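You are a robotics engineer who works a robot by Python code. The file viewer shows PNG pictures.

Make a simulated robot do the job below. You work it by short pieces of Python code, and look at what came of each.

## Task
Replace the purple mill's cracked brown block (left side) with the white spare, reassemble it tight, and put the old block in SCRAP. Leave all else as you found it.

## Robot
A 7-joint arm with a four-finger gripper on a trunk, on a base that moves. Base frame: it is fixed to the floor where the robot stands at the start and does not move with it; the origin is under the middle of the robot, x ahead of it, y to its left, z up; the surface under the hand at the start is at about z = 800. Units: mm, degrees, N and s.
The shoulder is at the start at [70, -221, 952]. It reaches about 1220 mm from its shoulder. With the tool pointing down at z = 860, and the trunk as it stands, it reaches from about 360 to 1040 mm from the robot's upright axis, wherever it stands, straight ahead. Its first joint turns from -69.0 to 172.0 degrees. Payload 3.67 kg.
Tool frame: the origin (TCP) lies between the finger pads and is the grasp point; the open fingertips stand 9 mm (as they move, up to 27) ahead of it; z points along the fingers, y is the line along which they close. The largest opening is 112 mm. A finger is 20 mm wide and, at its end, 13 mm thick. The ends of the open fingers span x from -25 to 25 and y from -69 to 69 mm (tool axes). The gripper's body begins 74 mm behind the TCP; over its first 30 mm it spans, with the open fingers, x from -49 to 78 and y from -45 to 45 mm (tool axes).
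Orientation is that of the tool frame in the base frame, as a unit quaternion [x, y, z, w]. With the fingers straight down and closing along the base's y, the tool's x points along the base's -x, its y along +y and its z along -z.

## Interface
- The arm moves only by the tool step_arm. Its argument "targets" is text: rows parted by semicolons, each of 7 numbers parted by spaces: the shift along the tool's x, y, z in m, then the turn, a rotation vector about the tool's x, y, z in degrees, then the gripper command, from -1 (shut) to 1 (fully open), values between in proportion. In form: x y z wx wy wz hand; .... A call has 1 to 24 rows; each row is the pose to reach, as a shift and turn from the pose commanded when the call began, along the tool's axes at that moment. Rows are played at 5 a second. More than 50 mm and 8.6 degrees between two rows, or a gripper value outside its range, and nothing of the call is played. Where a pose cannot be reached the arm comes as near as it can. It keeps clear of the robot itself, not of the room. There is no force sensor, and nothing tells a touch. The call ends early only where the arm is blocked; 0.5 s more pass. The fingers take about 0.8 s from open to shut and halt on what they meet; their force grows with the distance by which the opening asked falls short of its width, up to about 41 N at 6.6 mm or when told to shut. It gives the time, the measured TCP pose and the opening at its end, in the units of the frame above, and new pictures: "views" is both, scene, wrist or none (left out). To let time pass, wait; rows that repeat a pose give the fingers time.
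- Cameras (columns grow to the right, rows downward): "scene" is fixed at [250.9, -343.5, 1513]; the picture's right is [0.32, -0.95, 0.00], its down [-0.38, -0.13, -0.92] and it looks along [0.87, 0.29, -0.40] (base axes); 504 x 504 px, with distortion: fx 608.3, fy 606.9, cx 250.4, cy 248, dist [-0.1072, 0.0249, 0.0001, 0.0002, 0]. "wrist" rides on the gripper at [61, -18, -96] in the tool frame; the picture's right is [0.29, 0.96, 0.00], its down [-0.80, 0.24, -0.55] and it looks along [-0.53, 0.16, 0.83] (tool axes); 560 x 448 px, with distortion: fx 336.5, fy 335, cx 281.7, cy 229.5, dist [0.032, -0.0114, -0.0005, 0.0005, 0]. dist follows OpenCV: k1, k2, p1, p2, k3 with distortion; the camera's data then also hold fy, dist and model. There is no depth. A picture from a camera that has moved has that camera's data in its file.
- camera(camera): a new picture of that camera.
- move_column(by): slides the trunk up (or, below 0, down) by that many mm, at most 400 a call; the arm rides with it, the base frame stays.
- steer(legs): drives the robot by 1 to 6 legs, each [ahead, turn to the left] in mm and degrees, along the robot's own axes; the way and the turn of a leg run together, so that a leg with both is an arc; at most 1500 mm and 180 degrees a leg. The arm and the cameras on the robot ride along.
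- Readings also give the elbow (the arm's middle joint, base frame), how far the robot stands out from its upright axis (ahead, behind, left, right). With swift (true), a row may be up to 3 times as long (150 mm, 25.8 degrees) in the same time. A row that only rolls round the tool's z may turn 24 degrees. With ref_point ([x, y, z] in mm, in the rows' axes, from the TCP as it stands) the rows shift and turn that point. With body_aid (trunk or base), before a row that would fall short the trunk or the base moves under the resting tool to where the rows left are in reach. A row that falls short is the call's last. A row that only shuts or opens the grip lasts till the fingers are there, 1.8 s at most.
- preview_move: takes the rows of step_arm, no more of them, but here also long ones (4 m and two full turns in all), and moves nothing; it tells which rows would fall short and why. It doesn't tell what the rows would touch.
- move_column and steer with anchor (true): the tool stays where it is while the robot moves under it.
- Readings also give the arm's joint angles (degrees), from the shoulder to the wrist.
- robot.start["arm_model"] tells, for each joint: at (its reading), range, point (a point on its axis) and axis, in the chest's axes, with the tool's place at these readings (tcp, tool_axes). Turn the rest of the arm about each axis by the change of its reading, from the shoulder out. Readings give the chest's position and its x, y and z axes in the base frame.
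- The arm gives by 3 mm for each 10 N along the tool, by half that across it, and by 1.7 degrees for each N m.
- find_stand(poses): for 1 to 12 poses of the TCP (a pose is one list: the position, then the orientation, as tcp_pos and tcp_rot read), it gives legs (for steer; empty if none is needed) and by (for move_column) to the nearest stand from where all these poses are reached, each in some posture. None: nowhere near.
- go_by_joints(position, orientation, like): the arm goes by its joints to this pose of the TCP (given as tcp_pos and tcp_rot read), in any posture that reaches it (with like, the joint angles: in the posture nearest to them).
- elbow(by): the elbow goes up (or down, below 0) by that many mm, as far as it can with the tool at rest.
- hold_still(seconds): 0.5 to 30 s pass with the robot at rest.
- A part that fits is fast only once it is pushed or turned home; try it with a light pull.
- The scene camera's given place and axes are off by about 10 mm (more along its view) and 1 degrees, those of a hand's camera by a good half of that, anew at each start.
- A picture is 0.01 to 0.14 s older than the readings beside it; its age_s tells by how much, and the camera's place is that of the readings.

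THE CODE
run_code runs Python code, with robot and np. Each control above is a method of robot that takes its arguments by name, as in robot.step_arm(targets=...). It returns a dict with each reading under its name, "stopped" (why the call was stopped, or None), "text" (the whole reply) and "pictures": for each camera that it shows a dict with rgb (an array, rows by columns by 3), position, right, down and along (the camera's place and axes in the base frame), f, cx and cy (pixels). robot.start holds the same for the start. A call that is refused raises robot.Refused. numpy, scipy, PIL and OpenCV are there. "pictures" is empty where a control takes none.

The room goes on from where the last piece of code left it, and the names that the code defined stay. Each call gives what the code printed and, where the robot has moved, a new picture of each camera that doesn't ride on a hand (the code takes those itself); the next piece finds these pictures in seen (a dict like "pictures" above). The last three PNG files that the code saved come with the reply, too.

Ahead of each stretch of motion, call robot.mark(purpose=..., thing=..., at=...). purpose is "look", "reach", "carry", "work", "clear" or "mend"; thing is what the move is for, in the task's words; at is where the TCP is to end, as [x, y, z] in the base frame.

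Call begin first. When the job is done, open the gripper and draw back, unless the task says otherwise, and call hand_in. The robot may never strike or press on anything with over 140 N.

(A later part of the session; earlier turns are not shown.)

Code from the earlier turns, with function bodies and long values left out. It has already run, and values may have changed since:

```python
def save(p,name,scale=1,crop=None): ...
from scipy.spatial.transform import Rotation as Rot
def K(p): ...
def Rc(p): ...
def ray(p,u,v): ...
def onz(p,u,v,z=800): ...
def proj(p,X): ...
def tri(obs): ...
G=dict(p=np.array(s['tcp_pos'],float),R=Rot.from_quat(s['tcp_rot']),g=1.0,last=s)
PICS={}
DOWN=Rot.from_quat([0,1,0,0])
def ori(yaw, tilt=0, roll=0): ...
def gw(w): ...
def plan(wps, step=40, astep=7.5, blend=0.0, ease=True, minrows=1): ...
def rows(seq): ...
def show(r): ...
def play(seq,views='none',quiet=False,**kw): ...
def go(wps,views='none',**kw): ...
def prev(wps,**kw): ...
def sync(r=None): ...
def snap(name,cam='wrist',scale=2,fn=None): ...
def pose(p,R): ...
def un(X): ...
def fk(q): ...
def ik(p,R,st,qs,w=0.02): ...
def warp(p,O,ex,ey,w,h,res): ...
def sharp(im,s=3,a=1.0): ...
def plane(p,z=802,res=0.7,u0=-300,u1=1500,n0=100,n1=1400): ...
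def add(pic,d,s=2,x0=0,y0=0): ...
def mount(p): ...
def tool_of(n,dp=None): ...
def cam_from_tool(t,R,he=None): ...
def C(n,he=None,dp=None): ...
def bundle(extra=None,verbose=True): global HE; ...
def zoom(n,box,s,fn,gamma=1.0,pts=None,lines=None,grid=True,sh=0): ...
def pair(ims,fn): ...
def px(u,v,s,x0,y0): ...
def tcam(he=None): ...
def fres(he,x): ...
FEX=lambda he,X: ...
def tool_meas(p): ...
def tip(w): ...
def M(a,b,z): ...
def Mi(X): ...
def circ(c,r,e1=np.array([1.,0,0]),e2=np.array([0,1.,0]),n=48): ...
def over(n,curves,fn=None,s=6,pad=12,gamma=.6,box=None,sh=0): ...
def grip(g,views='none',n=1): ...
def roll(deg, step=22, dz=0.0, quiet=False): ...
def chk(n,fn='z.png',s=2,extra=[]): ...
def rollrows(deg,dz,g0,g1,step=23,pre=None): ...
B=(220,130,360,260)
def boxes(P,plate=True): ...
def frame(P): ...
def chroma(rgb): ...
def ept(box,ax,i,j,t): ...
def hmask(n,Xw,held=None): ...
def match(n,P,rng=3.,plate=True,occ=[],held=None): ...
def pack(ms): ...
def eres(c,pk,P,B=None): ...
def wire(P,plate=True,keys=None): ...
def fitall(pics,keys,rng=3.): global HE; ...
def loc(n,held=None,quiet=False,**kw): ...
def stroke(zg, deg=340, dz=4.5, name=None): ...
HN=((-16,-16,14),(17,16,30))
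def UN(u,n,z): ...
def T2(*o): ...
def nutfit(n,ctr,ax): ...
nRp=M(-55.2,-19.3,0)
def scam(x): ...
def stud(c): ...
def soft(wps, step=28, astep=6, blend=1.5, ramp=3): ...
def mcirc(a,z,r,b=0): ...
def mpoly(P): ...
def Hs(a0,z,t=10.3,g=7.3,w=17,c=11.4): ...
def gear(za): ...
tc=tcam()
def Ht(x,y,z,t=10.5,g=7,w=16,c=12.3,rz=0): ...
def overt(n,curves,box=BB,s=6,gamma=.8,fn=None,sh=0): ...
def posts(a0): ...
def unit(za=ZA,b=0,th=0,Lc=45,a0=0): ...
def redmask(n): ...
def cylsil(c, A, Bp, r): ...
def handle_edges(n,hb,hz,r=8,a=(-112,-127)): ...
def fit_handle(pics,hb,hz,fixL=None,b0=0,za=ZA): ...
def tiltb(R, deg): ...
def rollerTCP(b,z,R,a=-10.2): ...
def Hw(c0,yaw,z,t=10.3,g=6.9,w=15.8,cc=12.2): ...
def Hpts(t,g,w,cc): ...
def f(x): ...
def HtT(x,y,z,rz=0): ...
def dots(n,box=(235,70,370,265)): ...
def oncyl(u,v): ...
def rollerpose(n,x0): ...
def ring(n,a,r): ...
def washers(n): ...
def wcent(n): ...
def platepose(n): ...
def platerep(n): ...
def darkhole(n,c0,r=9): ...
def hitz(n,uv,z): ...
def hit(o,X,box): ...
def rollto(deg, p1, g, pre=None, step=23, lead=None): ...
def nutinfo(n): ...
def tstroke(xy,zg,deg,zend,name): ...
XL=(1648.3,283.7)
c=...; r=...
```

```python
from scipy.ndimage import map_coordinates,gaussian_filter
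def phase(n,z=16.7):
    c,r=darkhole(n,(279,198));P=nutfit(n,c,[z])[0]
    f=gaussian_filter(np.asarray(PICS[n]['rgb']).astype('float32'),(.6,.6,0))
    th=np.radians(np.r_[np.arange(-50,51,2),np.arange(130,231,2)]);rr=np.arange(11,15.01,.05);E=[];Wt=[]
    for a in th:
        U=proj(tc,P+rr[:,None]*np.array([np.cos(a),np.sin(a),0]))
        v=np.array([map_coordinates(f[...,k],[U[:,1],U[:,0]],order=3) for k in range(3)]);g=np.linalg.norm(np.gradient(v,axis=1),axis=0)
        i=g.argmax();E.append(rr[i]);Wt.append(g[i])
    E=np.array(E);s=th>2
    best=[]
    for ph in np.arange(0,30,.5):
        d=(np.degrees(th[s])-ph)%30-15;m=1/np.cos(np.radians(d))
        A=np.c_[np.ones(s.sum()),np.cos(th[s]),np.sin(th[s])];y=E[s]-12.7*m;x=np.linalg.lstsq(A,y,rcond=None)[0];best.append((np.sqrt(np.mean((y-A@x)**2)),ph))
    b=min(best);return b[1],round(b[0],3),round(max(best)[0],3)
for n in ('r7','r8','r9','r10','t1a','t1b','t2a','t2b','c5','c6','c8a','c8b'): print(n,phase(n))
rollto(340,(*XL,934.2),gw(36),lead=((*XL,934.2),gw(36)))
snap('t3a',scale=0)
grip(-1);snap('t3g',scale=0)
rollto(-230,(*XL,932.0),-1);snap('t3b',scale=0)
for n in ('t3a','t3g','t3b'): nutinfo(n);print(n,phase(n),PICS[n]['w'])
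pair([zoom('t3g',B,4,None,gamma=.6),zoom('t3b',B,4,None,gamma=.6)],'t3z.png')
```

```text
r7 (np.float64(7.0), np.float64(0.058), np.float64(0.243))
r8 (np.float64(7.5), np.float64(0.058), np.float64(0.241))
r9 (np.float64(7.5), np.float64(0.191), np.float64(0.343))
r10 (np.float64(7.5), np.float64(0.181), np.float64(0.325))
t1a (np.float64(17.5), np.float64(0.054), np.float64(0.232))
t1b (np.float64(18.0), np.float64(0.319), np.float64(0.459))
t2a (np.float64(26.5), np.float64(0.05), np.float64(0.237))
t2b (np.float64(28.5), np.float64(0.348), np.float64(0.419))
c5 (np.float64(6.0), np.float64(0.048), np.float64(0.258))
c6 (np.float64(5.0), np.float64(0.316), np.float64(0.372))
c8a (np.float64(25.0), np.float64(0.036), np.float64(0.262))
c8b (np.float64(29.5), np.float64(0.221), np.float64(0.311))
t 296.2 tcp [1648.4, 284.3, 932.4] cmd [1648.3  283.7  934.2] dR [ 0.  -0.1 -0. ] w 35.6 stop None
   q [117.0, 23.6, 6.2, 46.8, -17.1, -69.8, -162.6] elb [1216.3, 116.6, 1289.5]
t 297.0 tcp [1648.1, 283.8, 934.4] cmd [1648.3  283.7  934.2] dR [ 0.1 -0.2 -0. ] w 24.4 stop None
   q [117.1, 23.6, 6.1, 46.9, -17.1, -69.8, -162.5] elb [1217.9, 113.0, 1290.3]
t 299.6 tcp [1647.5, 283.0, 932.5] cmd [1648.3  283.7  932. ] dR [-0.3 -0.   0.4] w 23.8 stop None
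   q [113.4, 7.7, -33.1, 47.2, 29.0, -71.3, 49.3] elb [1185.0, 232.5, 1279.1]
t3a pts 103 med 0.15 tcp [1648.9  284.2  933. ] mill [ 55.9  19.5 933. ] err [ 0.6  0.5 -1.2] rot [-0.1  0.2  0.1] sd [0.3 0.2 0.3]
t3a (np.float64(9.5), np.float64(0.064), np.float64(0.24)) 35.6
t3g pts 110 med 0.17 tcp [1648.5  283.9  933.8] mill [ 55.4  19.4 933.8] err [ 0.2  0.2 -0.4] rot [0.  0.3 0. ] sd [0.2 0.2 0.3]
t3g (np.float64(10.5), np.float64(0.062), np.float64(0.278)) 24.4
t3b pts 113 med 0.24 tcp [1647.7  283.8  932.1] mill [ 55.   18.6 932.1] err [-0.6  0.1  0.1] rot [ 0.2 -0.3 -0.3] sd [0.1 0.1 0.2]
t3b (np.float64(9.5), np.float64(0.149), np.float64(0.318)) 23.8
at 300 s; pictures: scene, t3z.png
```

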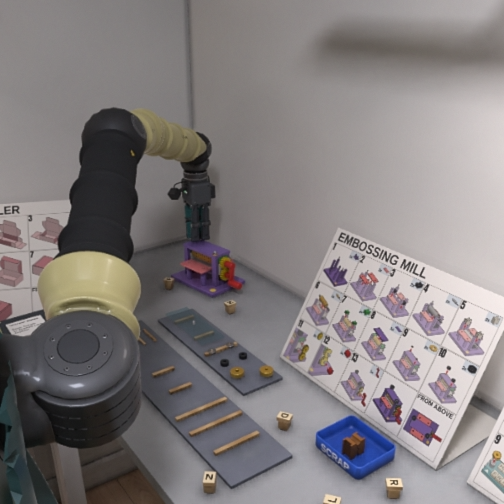

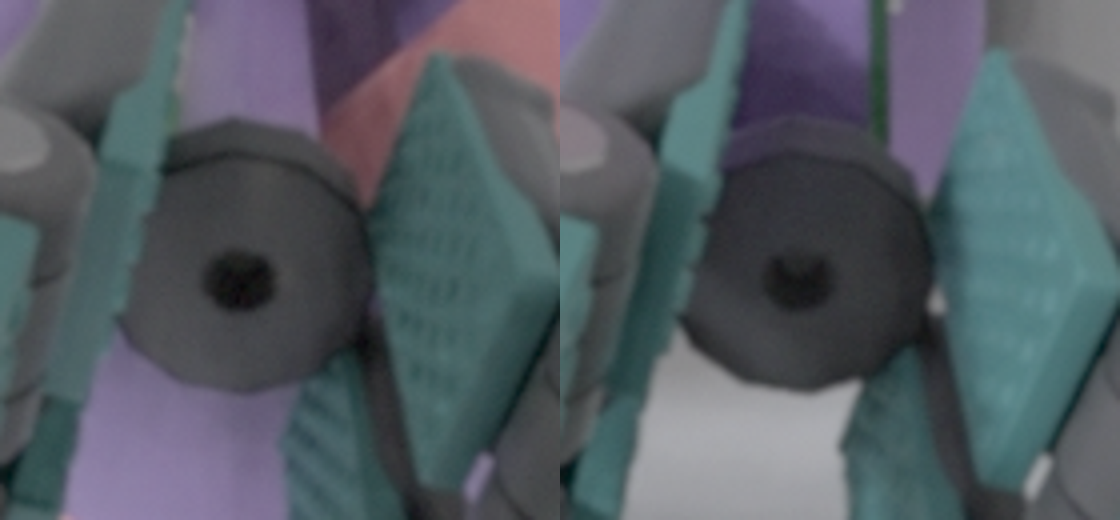

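```python
def step_turn(xy,deg,z,name):
    rollto(-deg,(*xy,z),-1,step=16);snap(name,scale=0);t,R=loc(name,held=HN,quiet=True)
    ph=phase(name);L=G['last'];lag=(Rot.from_quat(L['tcp_rot'])*G['R'].inv()).as_rotvec(degrees=True)[2]
    print('  ',name,'z',round(t[2],1),'phase',ph[0],ph[1],'lag',round(lag,2),'w',L['gripper_width']);return ph[0],lag
ph0=9.5
for i,dg in enumerate((40,35,35)):
    ph,lag=step_turn(XL,dg,931.5,'t3c%d'%i)
    if abs((ph-ph0+15)%30-15)>3 or lag>1.0: break
zoom('t3c%d'%i,B,5,'t3z.png',gamma=.6);print(G['last']['text'])
```

```text
t 300.8 tcp [1647.5, 283.1, 932.4] cmd [1648.3  283.7  931.5] dR [-0.2  0.2  0.4] w 23.8 stop None
   q [112.0, 5.9, -38.5, 47.1, 35.0, -72.7, 87.2] elb [1182.7, 248.7, 1266.7]
   t3c0 z 931.9 phase 9.5 0.098 lag -0.38 w 23.8
t 301.9 tcp [1647.4, 283.1, 932.3] cmd [1648.3  283.7  931.5] dR [-0.2  0.   0.2] w 23.8 stop None
   q [110.8, 4.4, -42.8, 47.1, 39.8, -73.8, 120.4] elb [1179.1, 259.3, 1260.3]
   t3c1 z 931.9 phase 9.5 0.059 lag -0.16 w 23.8
t 303.0 tcp [1647.4, 283.2, 932.2] cmd [1648.3  283.7  931.5] dR [-0.2  0.1  0.3] w 23.8 stop None
   q [108.9, 2.7, -48.7, 47.1, 46.1, -75.6, 153.4] elb [1176.5, 272.0, 1247.5]
   t3c2 z 932.5 phase 17.0 0.361 lag -0.29 w 23.8
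time: 303.0
tcp_pos: [1647.4, 283.2, 932.2]
tcp_rot: [0.977, 0.214, 0.001, 0.002]
gripper_width: 23.8
joint angles: [108.9, 2.7, -48.7, 47.1, 46.1, -75.6, 153.4]
elbow: [1176.5, 272.0, 1247.5]
joints allow a turn about the tool's z of: [20.0, -350.0]
trunk travel left (down, up): [-552.0, 288.0]
robot x, y, heading: [552.3, 170.9, 35.1]
stands out: [1050.0, 280.0, 300.0, 597.0]
chest position: [553.5, 170.5, 1101.7]
chest axes: [[0.8185, 0.5746, 0.0001], [-0.5746, 0.8185, 0.0003], [0.0001, -0.0003, 1.0]]
at 303 s; pictures: scene, t3z.png
```

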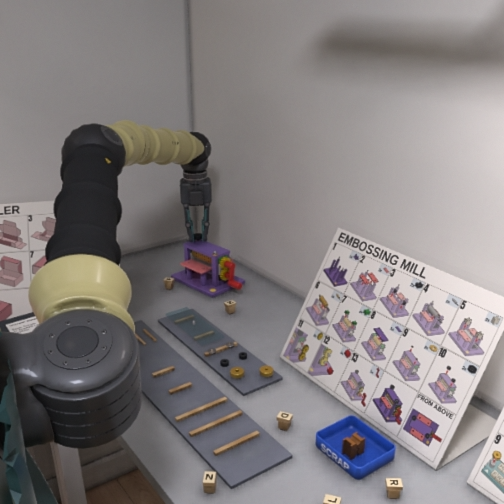

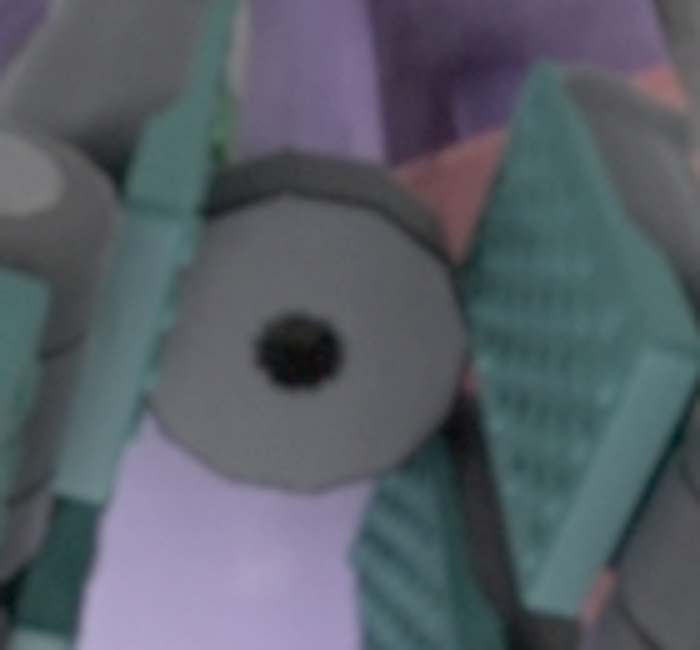

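```python
def phase(n,z=16.7,show_=False):
    c,r=darkhole(n,(279,198));P=nutfit(n,c,[z])[0]
    f=gaussian_filter(np.asarray(PICS[n]['rgb']).astype('float32'),(.6,.6,0))
    th=np.radians(np.arange(135,226,1.5));rr=np.arange(11.8,14.01,.05);E=[]
    for a in th:
        U=proj(tc,P+rr[:,None]*np.array([np.cos(a),np.sin(a),0]))
        v=np.array([map_coordinates(f[...,k],[U[:,1],U[:,0]],order=3) for k in range(3)]);g=np.linalg.norm(np.gradient(v,axis=1),axis=0)
        E.append(rr[g.argmax()])
    E=np.array(E);best=[]
    for ph in np.arange(0,30,.5):
        d=(np.degrees(th)-ph)%30-15;m=1/np.cos(np.radians(d))
        A=np.c_[np.ones(len(th)),np.cos(th),np.sin(th)];y=E-12.7*m;w=np.ones(len(y))
        for it in range(8):
            x=np.linalg.lstsq(A*w[:,None],y*w,rcond=None)[0];e=y-A@x;w=1/np.sqrt(1+(e/.06)**2)
        best.append((np.mean(np.log1p((e/.06)**2)),ph))
    b=min(best);return float(b[1]),round(float(b[0]),2),round(float(max(best)[0]),2)
for n in ('r7','r8','r9','r10','t1a','t1b','t2a','t2b','t3a','t3g','t3b','t3c0','t3c1','t3c2','c5','c6','c8a','c8b'): print(n,phase(n))
pair([zoom(n,(240,155,320,235),6,None,gamma=.6) for n in('t3b','t3c1','t3c2')],'t3z.png')
```

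```text
r7 (7.0, 0.41, 2.27)
r8 (8.0, 0.49, 2.18)
r9 (6.5, 0.3, 2.25)
r10 (7.0, 0.33, 2.3)
t1a (17.5, 0.41, 2.15)
t1b (15.5, 0.55, 2.29)
t2a (26.5, 0.42, 2.19)
t2b (29.5, 0.29, 2.4)
t3a (9.5, 0.45, 2.1)
t3g (10.5, 0.39, 2.41)
t3b (9.0, 0.44, 2.22)
t3c0 (10.0, 0.62, 2.26)
t3c1 (9.5, 0.44, 2.46)
t3c2 (8.5, 0.62, 2.39)
c5 (6.5, 0.38, 2.33)
c6 (5.5, 0.53, 2.51)
c8a (25.5, 0.29, 2.38)
c8b (28.5, 0.41, 2.4)
at 303 s; pictures: t3z.png
```

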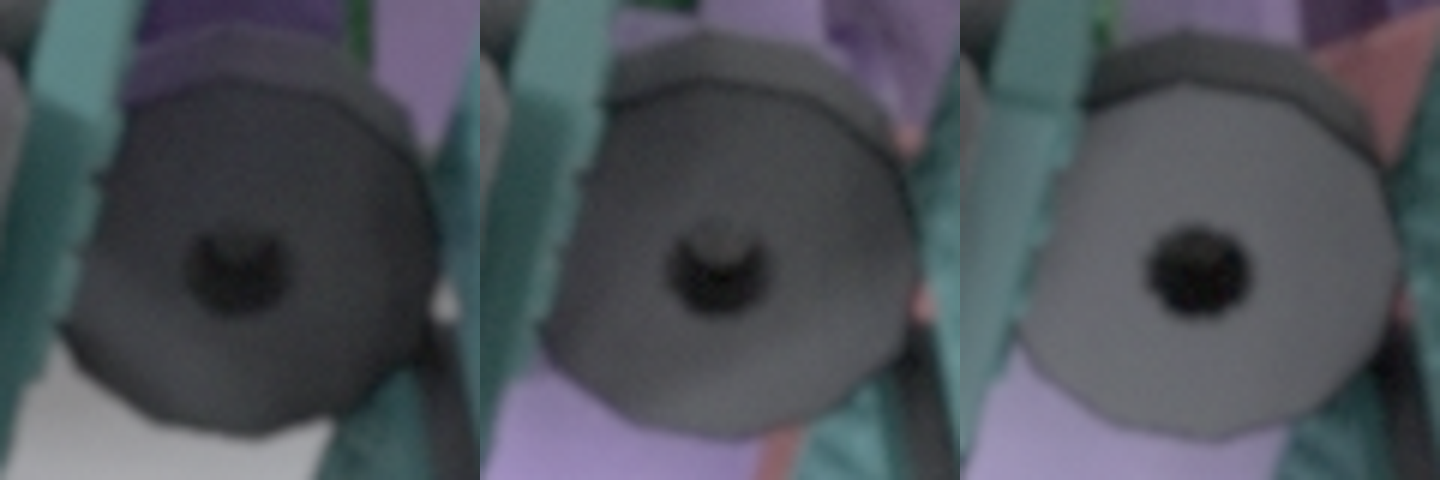

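```python
rollto(250,(*XL,933.0),gw(36),lead=((*XL,933.0),gw(36)))
snap('t4a',scale=0)
grip(-1);snap('t4g',scale=0)
for n in ('t4a','t4g'): nutinfo(n);print(n,phase(n),PICS[n]['w'])
ph0=phase('t4g')[0]
for i,dg in enumerate((40,40,40,40,40,40)):
    ph,lag=step_turn(XL,dg,931.2,'t4c%d'%i)
    if abs((ph-ph0+15)%30-15)>3.5 or lag>.6: break
zoom('t4c%d'%i,B,5,'t4z.png',gamma=.6);print(G['last']['text'])
```

```text
t 306.0 tcp [1648.7, 283.2, 933.8] cmd [1648.3  283.7  933. ] dR [-0.2 -0.  -0.4] w 36.2 stop None
   q [116.8, 17.0, -9.9, 46.8, 1.4, -68.9, -80.3] elb [1202.9, 164.0, 1298.1]
t 306.5 tcp [1647.9, 284.0, 931.4] cmd [1648.3  283.7  933. ] dR [-0.2 -0.3  0.1] w 24.2 stop None
   q [116.8, 17.0, -9.9, 46.8, 1.5, -68.9, -80.0] elb [1206.3, 164.6, 1295.8]
t4a pts 72 med 0.13 tcp [1648.9  283.1  933.8] mill [ 54.9  20.  933.8] err [ 0.6 -0.6  0.8] rot [0.1 0.4 0.3] sd [0.2 0.3 0.3]
t4a (19.0, 0.32, 2.42) 36.2
t4g pts 74 med 0.18 tcp [1648.6  283.6  932.5] mill [ 55.2  19.5 932.5] err [ 0.3 -0.1 -0.5] rot [ 0.   0.4 -0.2] sd [0.2 0.2 0.3]
t4g (20.0, 0.65, 2.27) 24.2
t 307.7 tcp [1647.9, 283.9, 931.3] cmd [1648.3  283.7  931.2] dR [-0.2 -0.1  0.2] w 24.2 stop None
   q [116.1, 14.4, -16.2, 46.7, 9.1, -69.1, -42.8] elb [1199.6, 180.8, 1290.2]
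   t4c0 z 932.3 phase 20.0 0.47 lag -0.23 w 24.2
t 308.8 tcp [1647.9, 283.9, 931.2] cmd [1648.3  283.7  931.2] dR [-0.1 -0.  -0.3] w 24.2 stop None
   q [115.4, 11.9, -22.3, 47.1, 16.4, -69.5, -6.5] elb [1195.5, 202.7, 1289.6]
   t4c1 z 931.9 phase 17.0 0.37 lag 0.29 w 24.2
t 309.9 tcp [1647.9, 283.9, 931.2] cmd [1648.3  283.7  931.2] dR [-0.1  0.1 -0.9] w 24.2 stop None
   q [113.9, 9.1, -29.5, 47.0, 24.9, -70.6, 29.7] elb [1188.7, 223.8, 1281.6]
   t4c2 z 932.1 phase 19.0 0.55 lag 0.87 w 24.2
time: 309.9
tcp_pos: [1647.9, 283.9, 931.2]
tcp_rot: [0.209, 0.978, 0.001, -0.001]
gripper_width: 24.2
joint angles: [113.9, 9.1, -29.5, 47.0, 24.9, -70.6, 29.7]
elbow: [1188.7, 223.8, 1281.6]
joints allow a turn about the tool's z of: [150.0, -220.0]
trunk travel left (down, up): [-552.0, 288.0]
robot x, y, heading: [552.3, 170.9, 35.1]
stands out: [1023.0, 280.0, 300.0, 598.0]
chest position: [553.7, 169.3, 1104.5]
chest axes: [[0.8184, 0.5746, 0.0], [-0.5746, 0.8184, 0.0003], [0.0002, -0.0002, 1.0]]
at 310 s; pictures: scene, t4z.png
```

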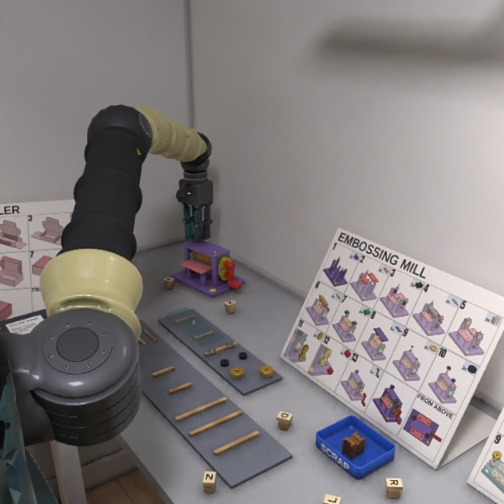

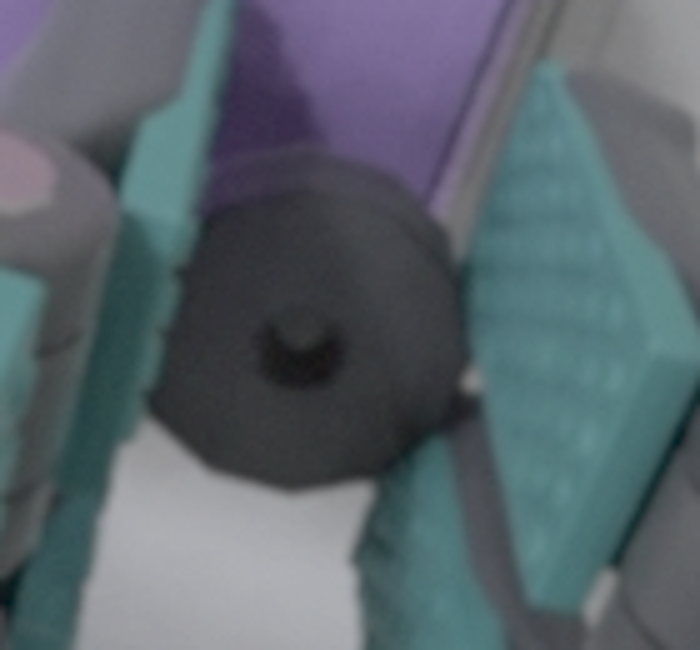

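```python
ph,lag=step_turn(XL,15,931.2,'t4d0')
pair([zoom(n,(240,155,320,235),6,None,gamma=.6) for n in('t4c1','t4c2','t4d0')],'t4z.png')
```

```text
t 310.6 tcp [1647.9, 283.9, 931.2] cmd [1648.3  283.7  931.2] dR [-0.1  0.1 -1. ] w 24.2 stop None
   q [113.4, 8.4, -31.6, 46.9, 27.3, -71.1, 43.6] elb [1185.4, 229.7, 1281.2]
   t4d0 z 931.9 phase 17.0 0.4 lag 0.99 w 24.2
at 311 s; pictures: scene, t4z.png
```

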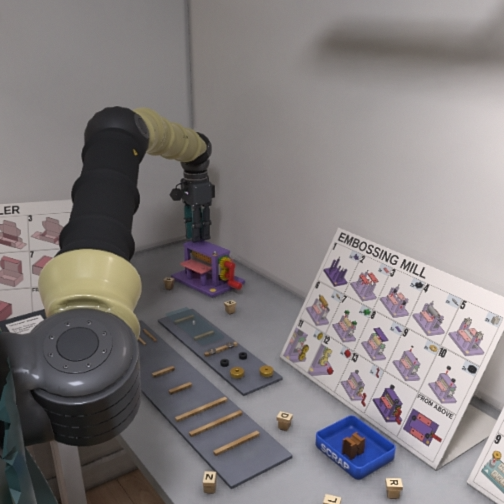

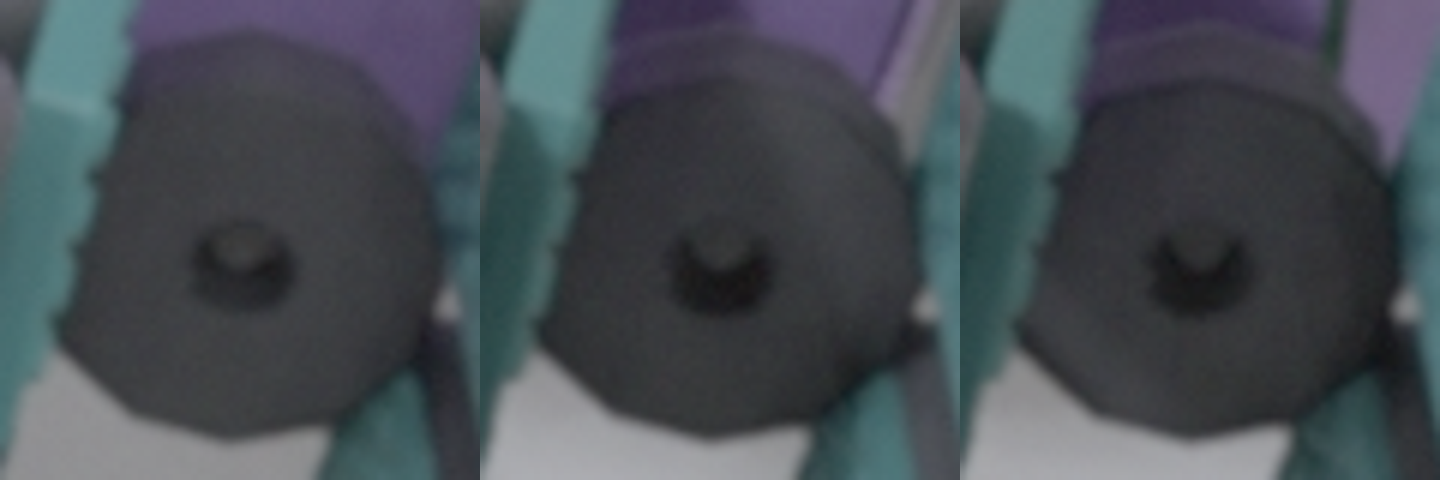

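```python
ph,lag=step_turn(XL,20,931.2,'t4d1')
pair([zoom(n,(240,155,320,235),6,None,gamma=.6) for n in('t4c2','t4d0','t4d1')],'t4z.png')
```

```text
t 311.5 tcp [1647.9, 284.0, 931.1] cmd [1648.3  283.7  931.2] dR [ 0.  -0.2 -1.7] w 25.3 stop None
   q [112.7, 7.3, -34.4, 46.8, 30.2, -71.8, 62.1] elb [1185.6, 239.0, 1271.0]
   t4d1 z 931.4 phase 13.0 0.3 lag 1.69 w 25.3
at 311 s; pictures: scene, t4z.png
```

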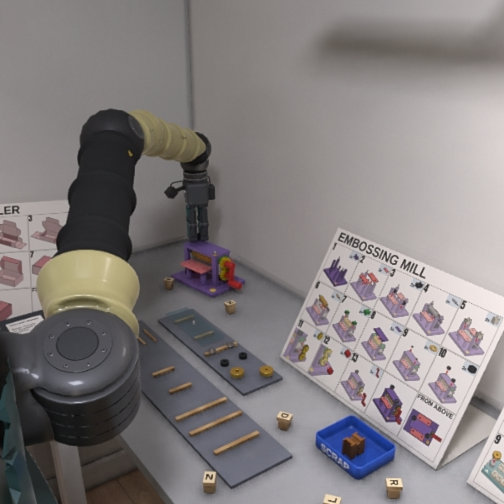

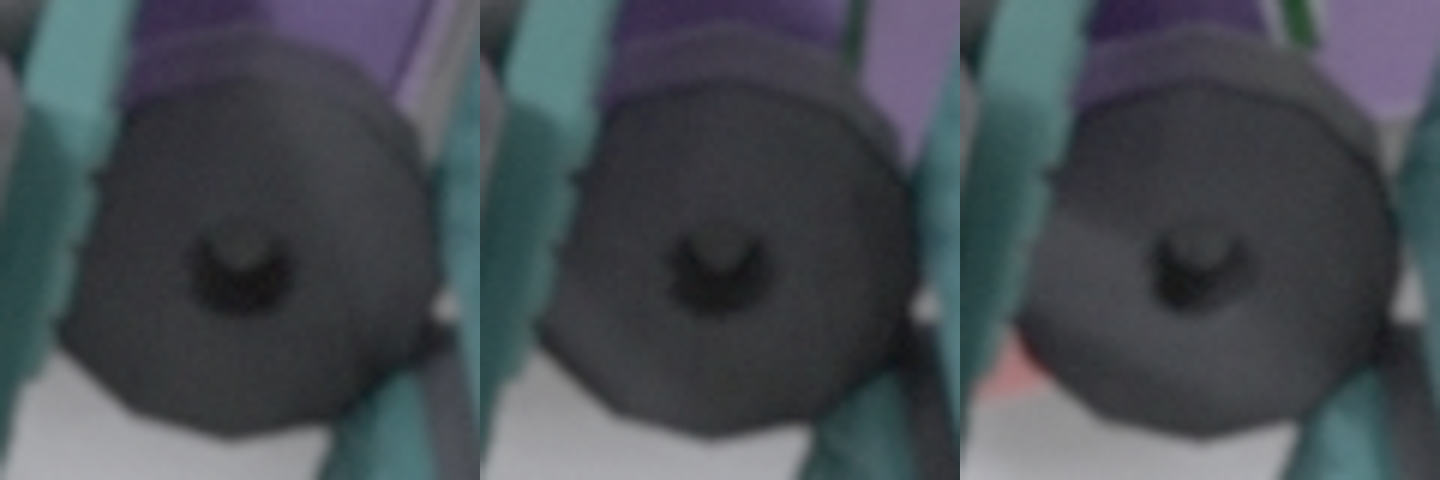

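```python
ph,lag=step_turn(XL,10,931.2,'t4d2')
for n in ('t4c0','t4c2','t4d1','t4d2'):
    loc(n,held=HN)
pair([zoom(n,(240,155,320,235),6,None,gamma=.6) for n in('t4d0','t4d1','t4d2')],'t4z.png')
```

```text
t 312.1 tcp [1647.9, 284.0, 931.1] cmd [1648.3  283.7  931.2] dR [ 0.2  0.  -1.8] w 25.7 stop None
   q [112.4, 7.0, -35.6, 46.8, 31.8, -72.1, 71.2] elb [1183.6, 240.4, 1273.9]
   t4d2 z 931.1 phase 8.0 0.5 lag 1.76 w 25.7
t4c0 pts 72 med 0.17 tcp [1647.9  284.1  932.3] mill [ 55.3  18.7 932.3] err [-0.4  0.4  1.1] rot [-0.1 -0.1 -0.3] sd [0.1 0.3 0.2]
t4c2 pts 69 med 0.2 tcp [1647.7  284.3  932.1] mill [ 55.4  18.5 932.1] err [-0.6  0.6  0.9] rot [ 0.  -0.1  0.9] sd [0.1 0.2 0.3]
t4d1 pts 119 med 0.26 tcp [1647.9  284.7  931.4] mill [ 55.8  18.4 931.4] err [-0.4  1.   0.2] rot [-0.5 -0.3  1.5] sd [0.1 0.2 0.2]
t4d2 pts 120 med 0.23 tcp [1647.8  284.5  931.1] mill [ 55.7  18.4 931.1] err [-0.5  0.8 -0.1] rot [-0.3 -0.2  1.8] sd [0.1 0.2 0.3]
at 312 s; pictures: scene, t4z.png
```

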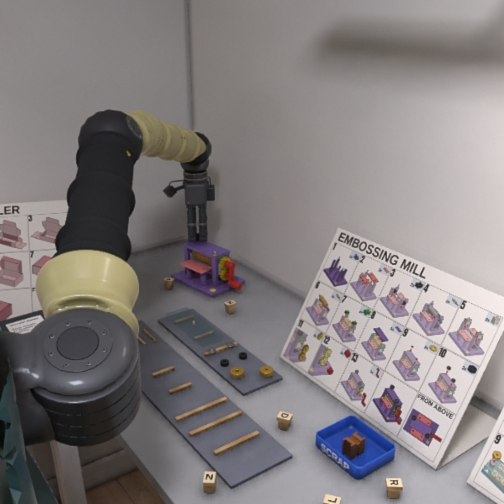

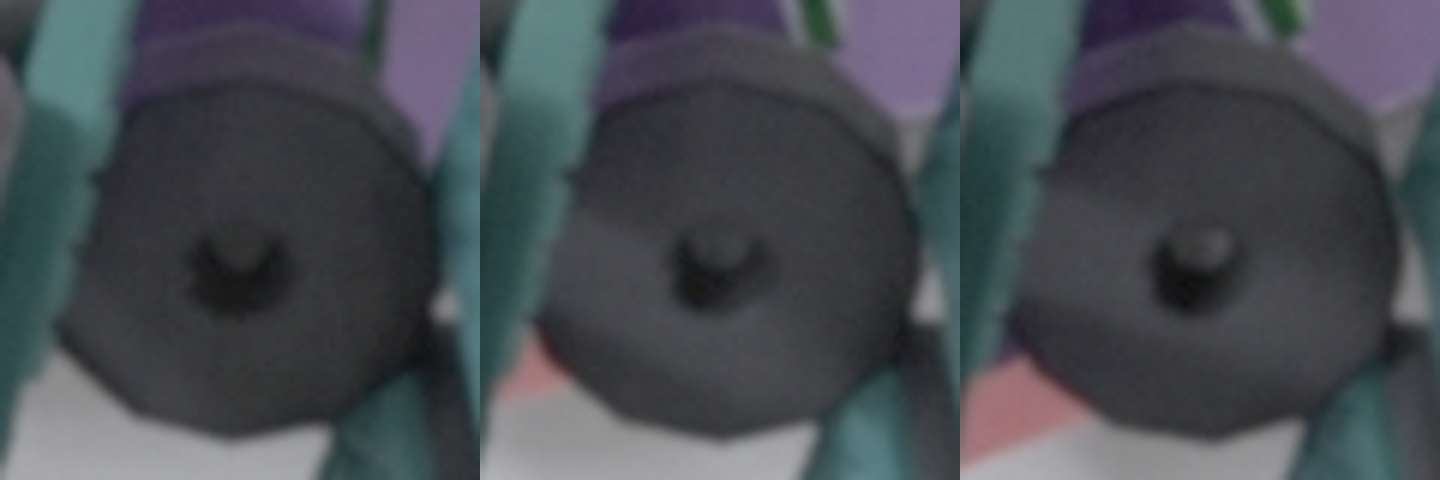

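```python
robot.mark(purpose='clear',thing='left nut',at=[1648,284,970])
grip(gw(40))
snap('t5',scale=0)
p0=G['p'].copy();y0=(G['R']*DOWN.inv()).as_euler('zyx',degrees=True)[0];print(y0)
wps=[(p0+[0,0,36],ori(y0+4),gw(42)),(np.array([1590,272,985.]),ori(y0+22),gw(42)),(np.array([1400,235,980.]),ori(-5),gw(42)),(np.array([1260,236,945.]),ori(28),gw(42)),(np.array([1188,239.6,900.]),ori(45),gw(42)),(np.array([1183.4,239.8,870.]),ori(45),gw(42))]
seq=soft(wps,step=32,astep=7.4,blend=.9,ramp=3)
print(len(seq));print([np.round(s[0]).tolist() for s in seq])
print(max((a[1].inv()*b[1]).magnitude() for a,b in zip(seq[:-1],seq[1:]))*57.3)
pv=robot.preview_move(targets=rows(seq[:24]))['text'];print(pv[:400])
if 'every row is in reach' in pv and len(seq)<=24:
    robot.mark(purpose='reach',thing='right nut',at=[1183.4,239.8,870])
    play(seq);snap('u1',scale=2)
nutinfo('t5');print(phase('t5'))
```

```text
t 312.9 tcp [1648.1, 284.3, 930.9] cmd [1648.3  283.7  931.2] dR [ 0.1  0.1 -0.2] w 39.5 stop None
   q [112.0, 6.4, -37.2, 46.9, 33.7, -72.4, 72.1] elb [1186.1, 242.7, 1269.6]
-69.99999999999997
21
[[1648.0, 284.0, 938.0], [1647.0, 284.0, 953.0], [1637.0, 281.0, 967.0], [1616.0, 277.0, 977.0], [1590.0, 272.0, 983.0], [1564.0, 267.0, 984.0], [1533.0, 261.0, 983.0], [1502.0, 255.0, 983.0], [1470.0, 249.0, 982.0], [1439.0, 243.0, 981.0], [1408.0, 237.0, 979.0], [1377.0, 235.0, 974.0], [1346.0, 235.0, 966.0], [1315.0, 236.0, 959.0], [1284.0, 236.0, 951.0], [1258.0, 236.0, 941.0], [1230.0, 238.0, 926.0], [1204.0, 239.0, 908.0], [1189.0, 240.0, 891.0], [1184.0, 240.0, 876.0], [1183.0, 240.0, 870.0]]
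7.368285509599079
every row is in reach
t 317.6 tcp [1181.6, 240.1, 871.0] cmd [1183.4  239.8  870. ] dR [ 0.   0.3 -0.3] w 41.9 stop None
   q [149.6, 4.0, -8.8, 129.7, 2.4, -20.0, -22.0] elb [1000.7, 165.8, 1532.9]
t5 pts 119 med 0.25 tcp [1648.1  284.4  930.3] mill [ 55.7  18.7 930.3] err [-0.2  0.7 -0.9] rot [-0.3 -0.2  0.1] sd [0.1 0.2 0.3]
(6.5, 0.49, 2.2)
at 318 s; pictures: scene, u1.png
```

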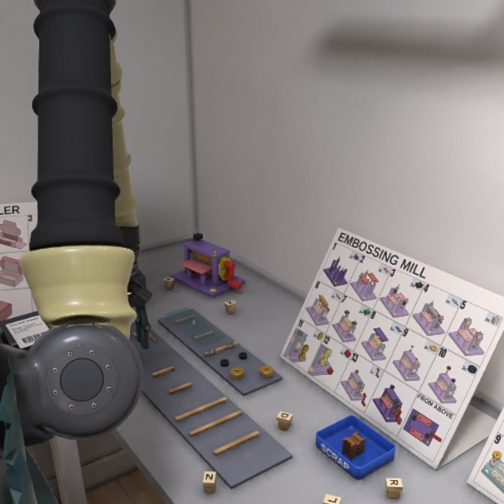

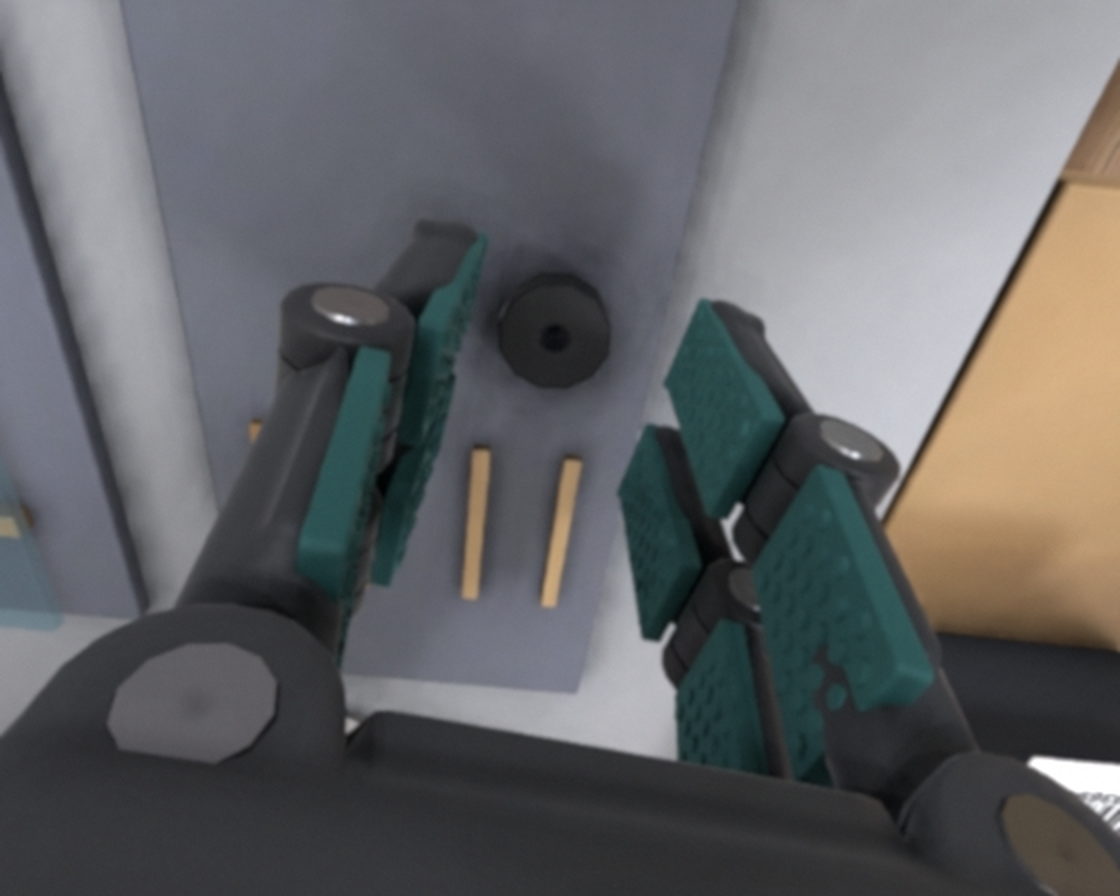

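```python
c,r=darkhole('u1',(277.5,169),r=7);X=hitz('u1',c,821.5);print(c,r,X,tool_of('u1')[0])
over('u1',[circ(X,13.2),circ(X,3.2),circ(X-[0,0,8],13.2)],'u1o.png',s=6,box=(235,120,325,210))
if np.linalg.norm(X[:2]-[1183.5,240])<3:
    robot.mark(purpose='reach',thing='right nut',at=[X[0],X[1],838])
    go([((X[0]+.6,X[1],838),None,gw(36))],step=14)
    snap('u2',scale=0)
    c,r=darkhole('u2',(279,198));print(c,r,nutfit('u2',c,[16,17,18]),hitz('u2',c,821.5),tool_of('u2')[0])
    zoom('u2',B,5,'u2z.png',gamma=.6,pts=[c])
```

```text
[276.9 168.7] 6.840435166640879 [1183.7  240.1  821.5] [1182.1  240.3  871.2]
t 318.8 tcp [1183.7, 240.0, 837.8] cmd [1184.3  240.1  838. ] dR [ 0.   0.5 -0.2] w 36.3 stop None
   q [145.7, 4.7, -8.4, 129.2, 2.4, -16.5, -21.9] elb [1025.6, 176.6, 1509.6]
[277.4 198.1] 8.175883811466258 [array([ 1.1, -1.3, 16. ]), array([ 0.5, -1.1, 17. ]), array([ 0., -1., 18.])] [1184.3  238.7  821.5] [1184.4  240.6  837.1]
at 319 s; pictures: scene, u1o.png, u2z.png
```

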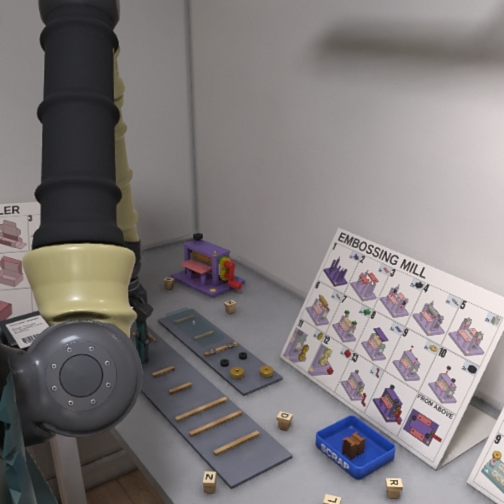

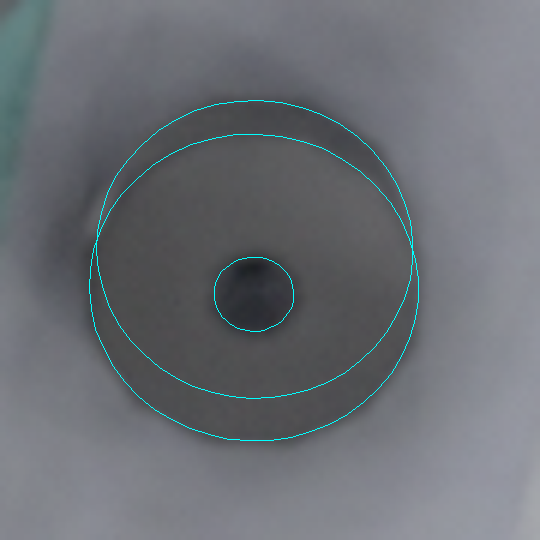

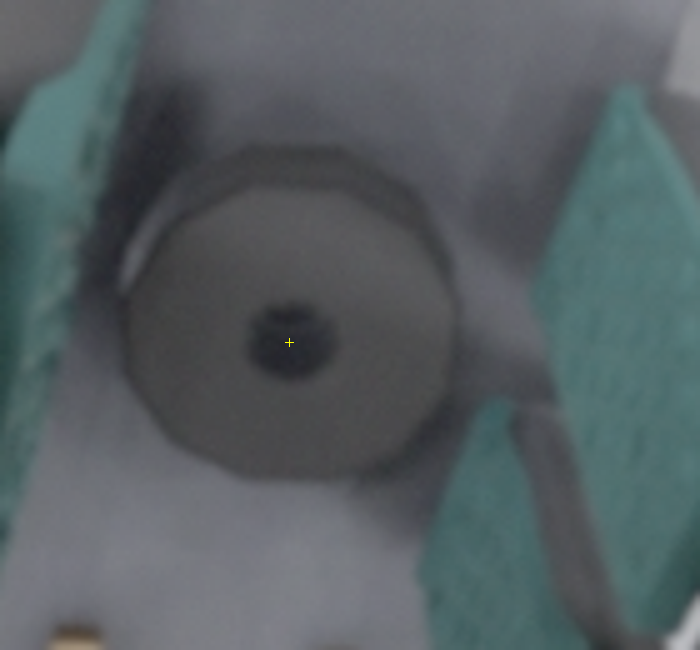

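```python
p=G['p']+G['R'].apply([.5,-.6,0])
play([(p,G['R'],-1)]*4)
snap('u3',scale=0)
c,r=darkhole('u3',(279,198));print(c,r,nutfit('u3',c,[16,17,18]),phase('u3'))
pair([zoom('u3',B,4,None,gamma=.6,pts=[c]),zoom('r6',B,4,None,gamma=.6)],'u3z.png')
for n in ('e1','e2a','e2b','e3a','e3b','e4b','e5b'):
    print(n,PICS[n]['cmd'][0],tool_of(n)[0],(Rot.from_quat(PICS[n]['cmd'][1])*DOWN.inv()).as_euler('zyx',degrees=True)[0])
p0=G['p'].copy()
wps=[(p0+[0,0,40],ori(50),-1),(np.array([1270,228,955.]),ori(88),-1),(np.array([1420,212,985.]),ori(138),-1),(np.array([1548,202,975.]),ori(188),-1),(np.array([nRp[0],nRp[1],962.]),ori(195),-1),(np.array([nRp[0],nRp[1],948.]),ori(195),-1)]
seq=soft(wps,step=30,astep=7.6,blend=.9,ramp=2)
print(len(seq));print([np.round(s[0]).tolist() for s in seq])
print(max((a[1].inv()*b[1]).magnitude() for a,b in zip(seq[:-1],seq[1:]))*57.3)
print(robot.preview_move(targets=rows(seq[:24]))['text'][:600])
```

```text
t 319.9 tcp [1185.1, 240.3, 838.8] cmd [1184.4  239.3  838. ] dR [ 0.3 -0.1 -0.2] w 23.6 stop None
   q [145.8, 4.7, -8.4, 129.5, 2.3, -15.9, -22.0] elb [1025.6, 176.6, 1509.6]
[278.9 198.6] 8.214724333230155 [array([ 1. , -0.6, 16. ]), array([ 0.5, -0.5, 17. ]), array([-0.1, -0.3, 18. ])] (1.0, 0.98, 2.63)
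e1 [1565.5  201.2  952. ] [1565.1  200.9  952.6] -155.0
e2a [1565.7  201.4  933. ] [1565.7  201.7  931.8] -175.0
e2b [1565.7  201.4  935. ] [1565.9  201.6  933.5] -165.00000000000003
e3a [1565.7  201.4  935. ] [1565.6  202.1  934.6] -175.0
e3b [1565.7  201.4  937. ] [1565.1  201.2  936. ] -165.00000000000003
e4b [1565.7  201.4  938.6] [1565.8  201.5  937.4] -165.00000000000003
e5b [1565.7  201.4  943.2] [1565.4  201.   943.4] -165.00000000000003
23
[[1184.0, 239.0, 847.0], [1186.0, 239.0, 866.0], [1196.0, 238.0, 888.0], [1213.0, 236.0, 904.0], [1230.0, 233.0, 919.0], [1247.0, 231.0, 934.0], [1265.0, 229.0, 949.0], [1285.0, 226.0, 958.0], [1308.0, 224.0, 963.0], [1331.0, 222.0, 967.0], [1353.0, 219.0, 972.0], [1374.0, 217.0, 976.0], [1397.0, 214.0, 980.0], [1419.0, 212.0, 983.0], [1439.0, 211.0, 984.0], [1458.0, 209.0, 982.0], [1478.0, 207.0, 980.0], [1497.0, 206.0, 979.0], [1517.0, 204.0, 977.0], [1536.0, 203.0, 975.0], [1554.0, 202.0, 967.0], [1565.0, 201.0, 957.0], [1566.0, 201.0, 948.0]]
7.592903760277616
every row is in reach
at 320 s; pictures: scene, u3z.png
```

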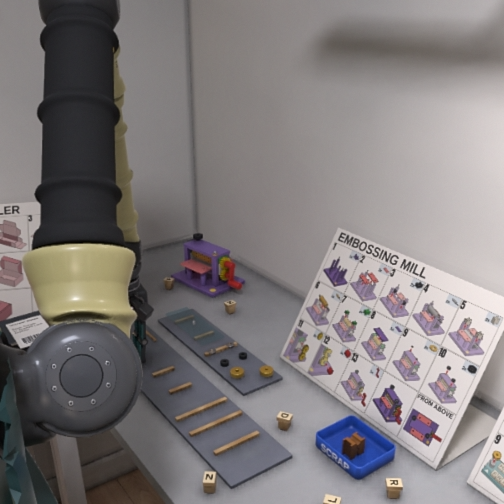

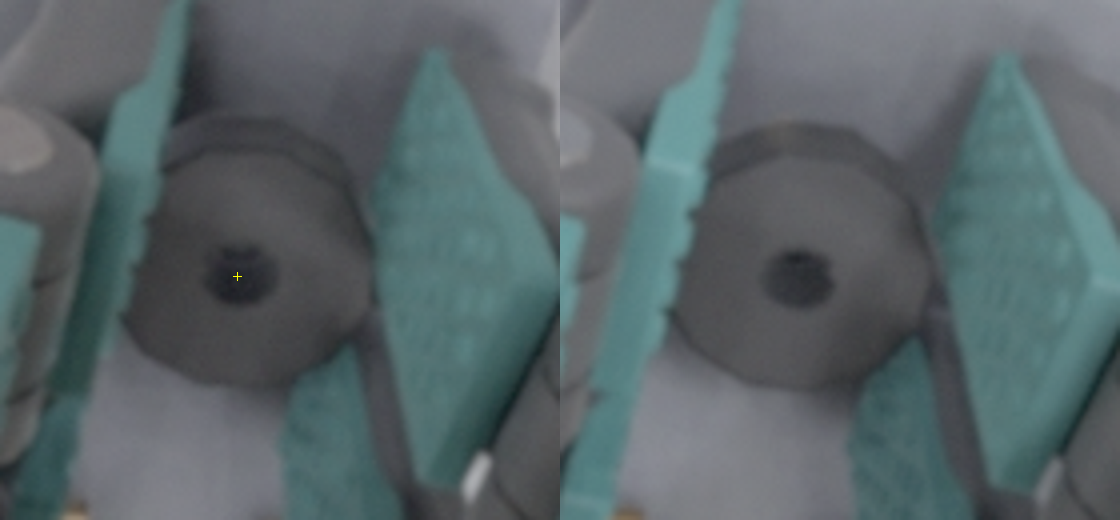

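```python
robot.mark(purpose='carry',thing='right nut',at=[nRp[0],nRp[1],948])
play(seq)
snap('u4',scale=2);t,R=loc('u4',held=HN)
c,r=darkhole('u4',(279,198));print(c,r,nutfit('u4',c,[17]))
nb=t+R.apply(nutfit('u4',c,[17])[0]+[0,0,14]);print('nut bottom',nb,Mi(nb),nRp)
print(G['last']['text'])
over('u4',[circ([nRp[0],nRp[1],901.],8),circ([nRp[0],nRp[1],910.3],2.2)],'u4o.png',s=8,box=(240,130,330,240))
```

```text
t 325.0 tcp [1566.2, 202.1, 947.4] cmd [1565.5  201.2  948. ] dR [0.2 0.  0.3] w 23.6 stop None
   q [131.2, 40.2, 18.0, 72.9, -44.1, -65.7, -157.5] elb [1193.0, -51.6, 1342.5]
u4 pts 79 med 0.21 tcp [1565.5  201.7  948. ] mill [-54.7 -19.5 948. ] err [ 0.   0.5 -0. ] rot [ 0.1 -0.2 -0.3] sd [0.2 0.2 0.2]
[279.5 198.8] 8.175883811466258 [array([ 0.5, -0.2, 17. ])]
nut bottom [1566.   202.1  917. ] [-54.2 -19.3 917. ] [1565.5  201.2    0. ]
time: 325.0
tcp_pos: [1566.2, 202.1, 947.4]
tcp_rot: [0.992, 0.128, 0.0, -0.002]
gripper_width: 23.6
joint angles: [131.2, 40.2, 18.0, 72.9, -44.1, -65.7, -157.5]
elbow: [1193.0, -51.6, 1342.5]
joints allow a turn about the tool's z of: [360.0, -20.0]
trunk travel left (down, up): [-552.0, 288.0]
robot x, y, heading: [552.3, 170.9, 35.1]
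stands out: [935.0, 280.0, 300.0, 644.0]
chest position: [553.3, 169.6, 1103.7]
chest axes: [[0.8185, 0.5745, -0.0002], [-0.5745, 0.8185, 0.0009], [0.0006, -0.0006, 1.0]]
at 325 s; pictures: scene, u4.png, u4o.png
```

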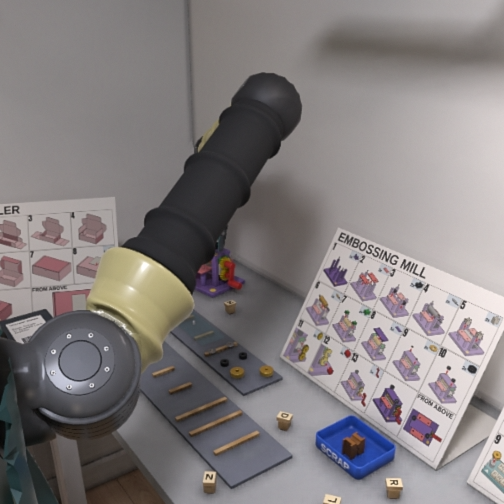

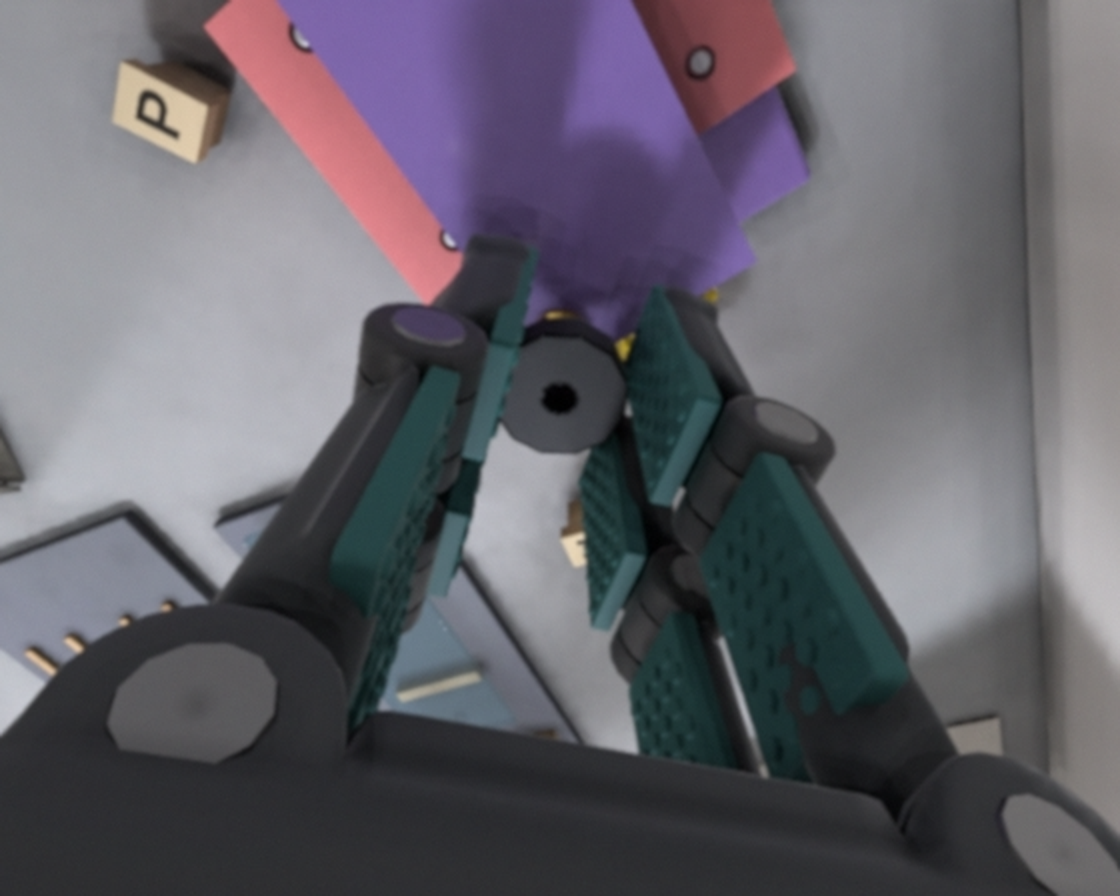

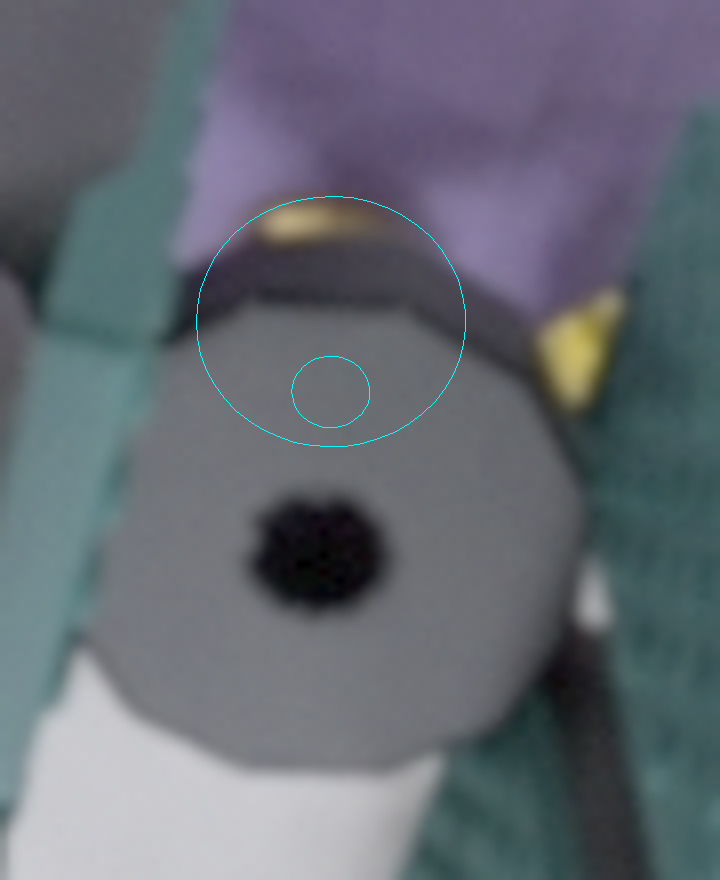

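```python
robot.mark(purpose='carry',thing='right nut',at=[nRp[0],nRp[1],938])
go([((1565.1,200.7,944),None,None),((1565.1,200.7,937.3),None,None)],step=3,ease=False)
snap('u5',scale=0);t,R=loc('u5',held=HN)
c,r=darkhole('u5',(279,198));print(c,r,nutfit('u5',c,[17]),phase('u5'))
nb=t+R.apply(nutfit('u5',c,[17])[0]+[0,0,14]);print('nut bottom',nb,Mi(nb),nRp)
pair([zoom('u5',B,4,None,gamma=.6,pts=[c]),zoom('e4b',B,4,None,gamma=.6)],'u5z.png')
```

```text
t 326.0 tcp [1564.9, 200.8, 936.6] cmd [1565.1  200.7  937.3] dR [ 0.2  0.1 -0.1] w 23.6 stop None
   q [130.7, 40.4, 17.9, 73.4, -44.3, -64.6, -157.6] elb [1196.3, -49.5, 1338.9]
u5 pts 74 med 0.23 tcp [1565.2  201.2  936.6] mill [-55.3 -19.6 936.6] err [ 0.1  0.5 -0.7] rot [ 0.1 -0.2 -0. ] sd [0.1 0.3 0.3]
[279.6 198.6] 8.214724333230155 [array([ 0.6, -0.2, 17. ])] (0.5, 0.45, 2.52)
nut bottom [1565.8  201.6  905.6] [-54.7 -19.3 905.6] [1565.5  201.2    0. ]
at 326 s; pictures: scene, u5z.png
```

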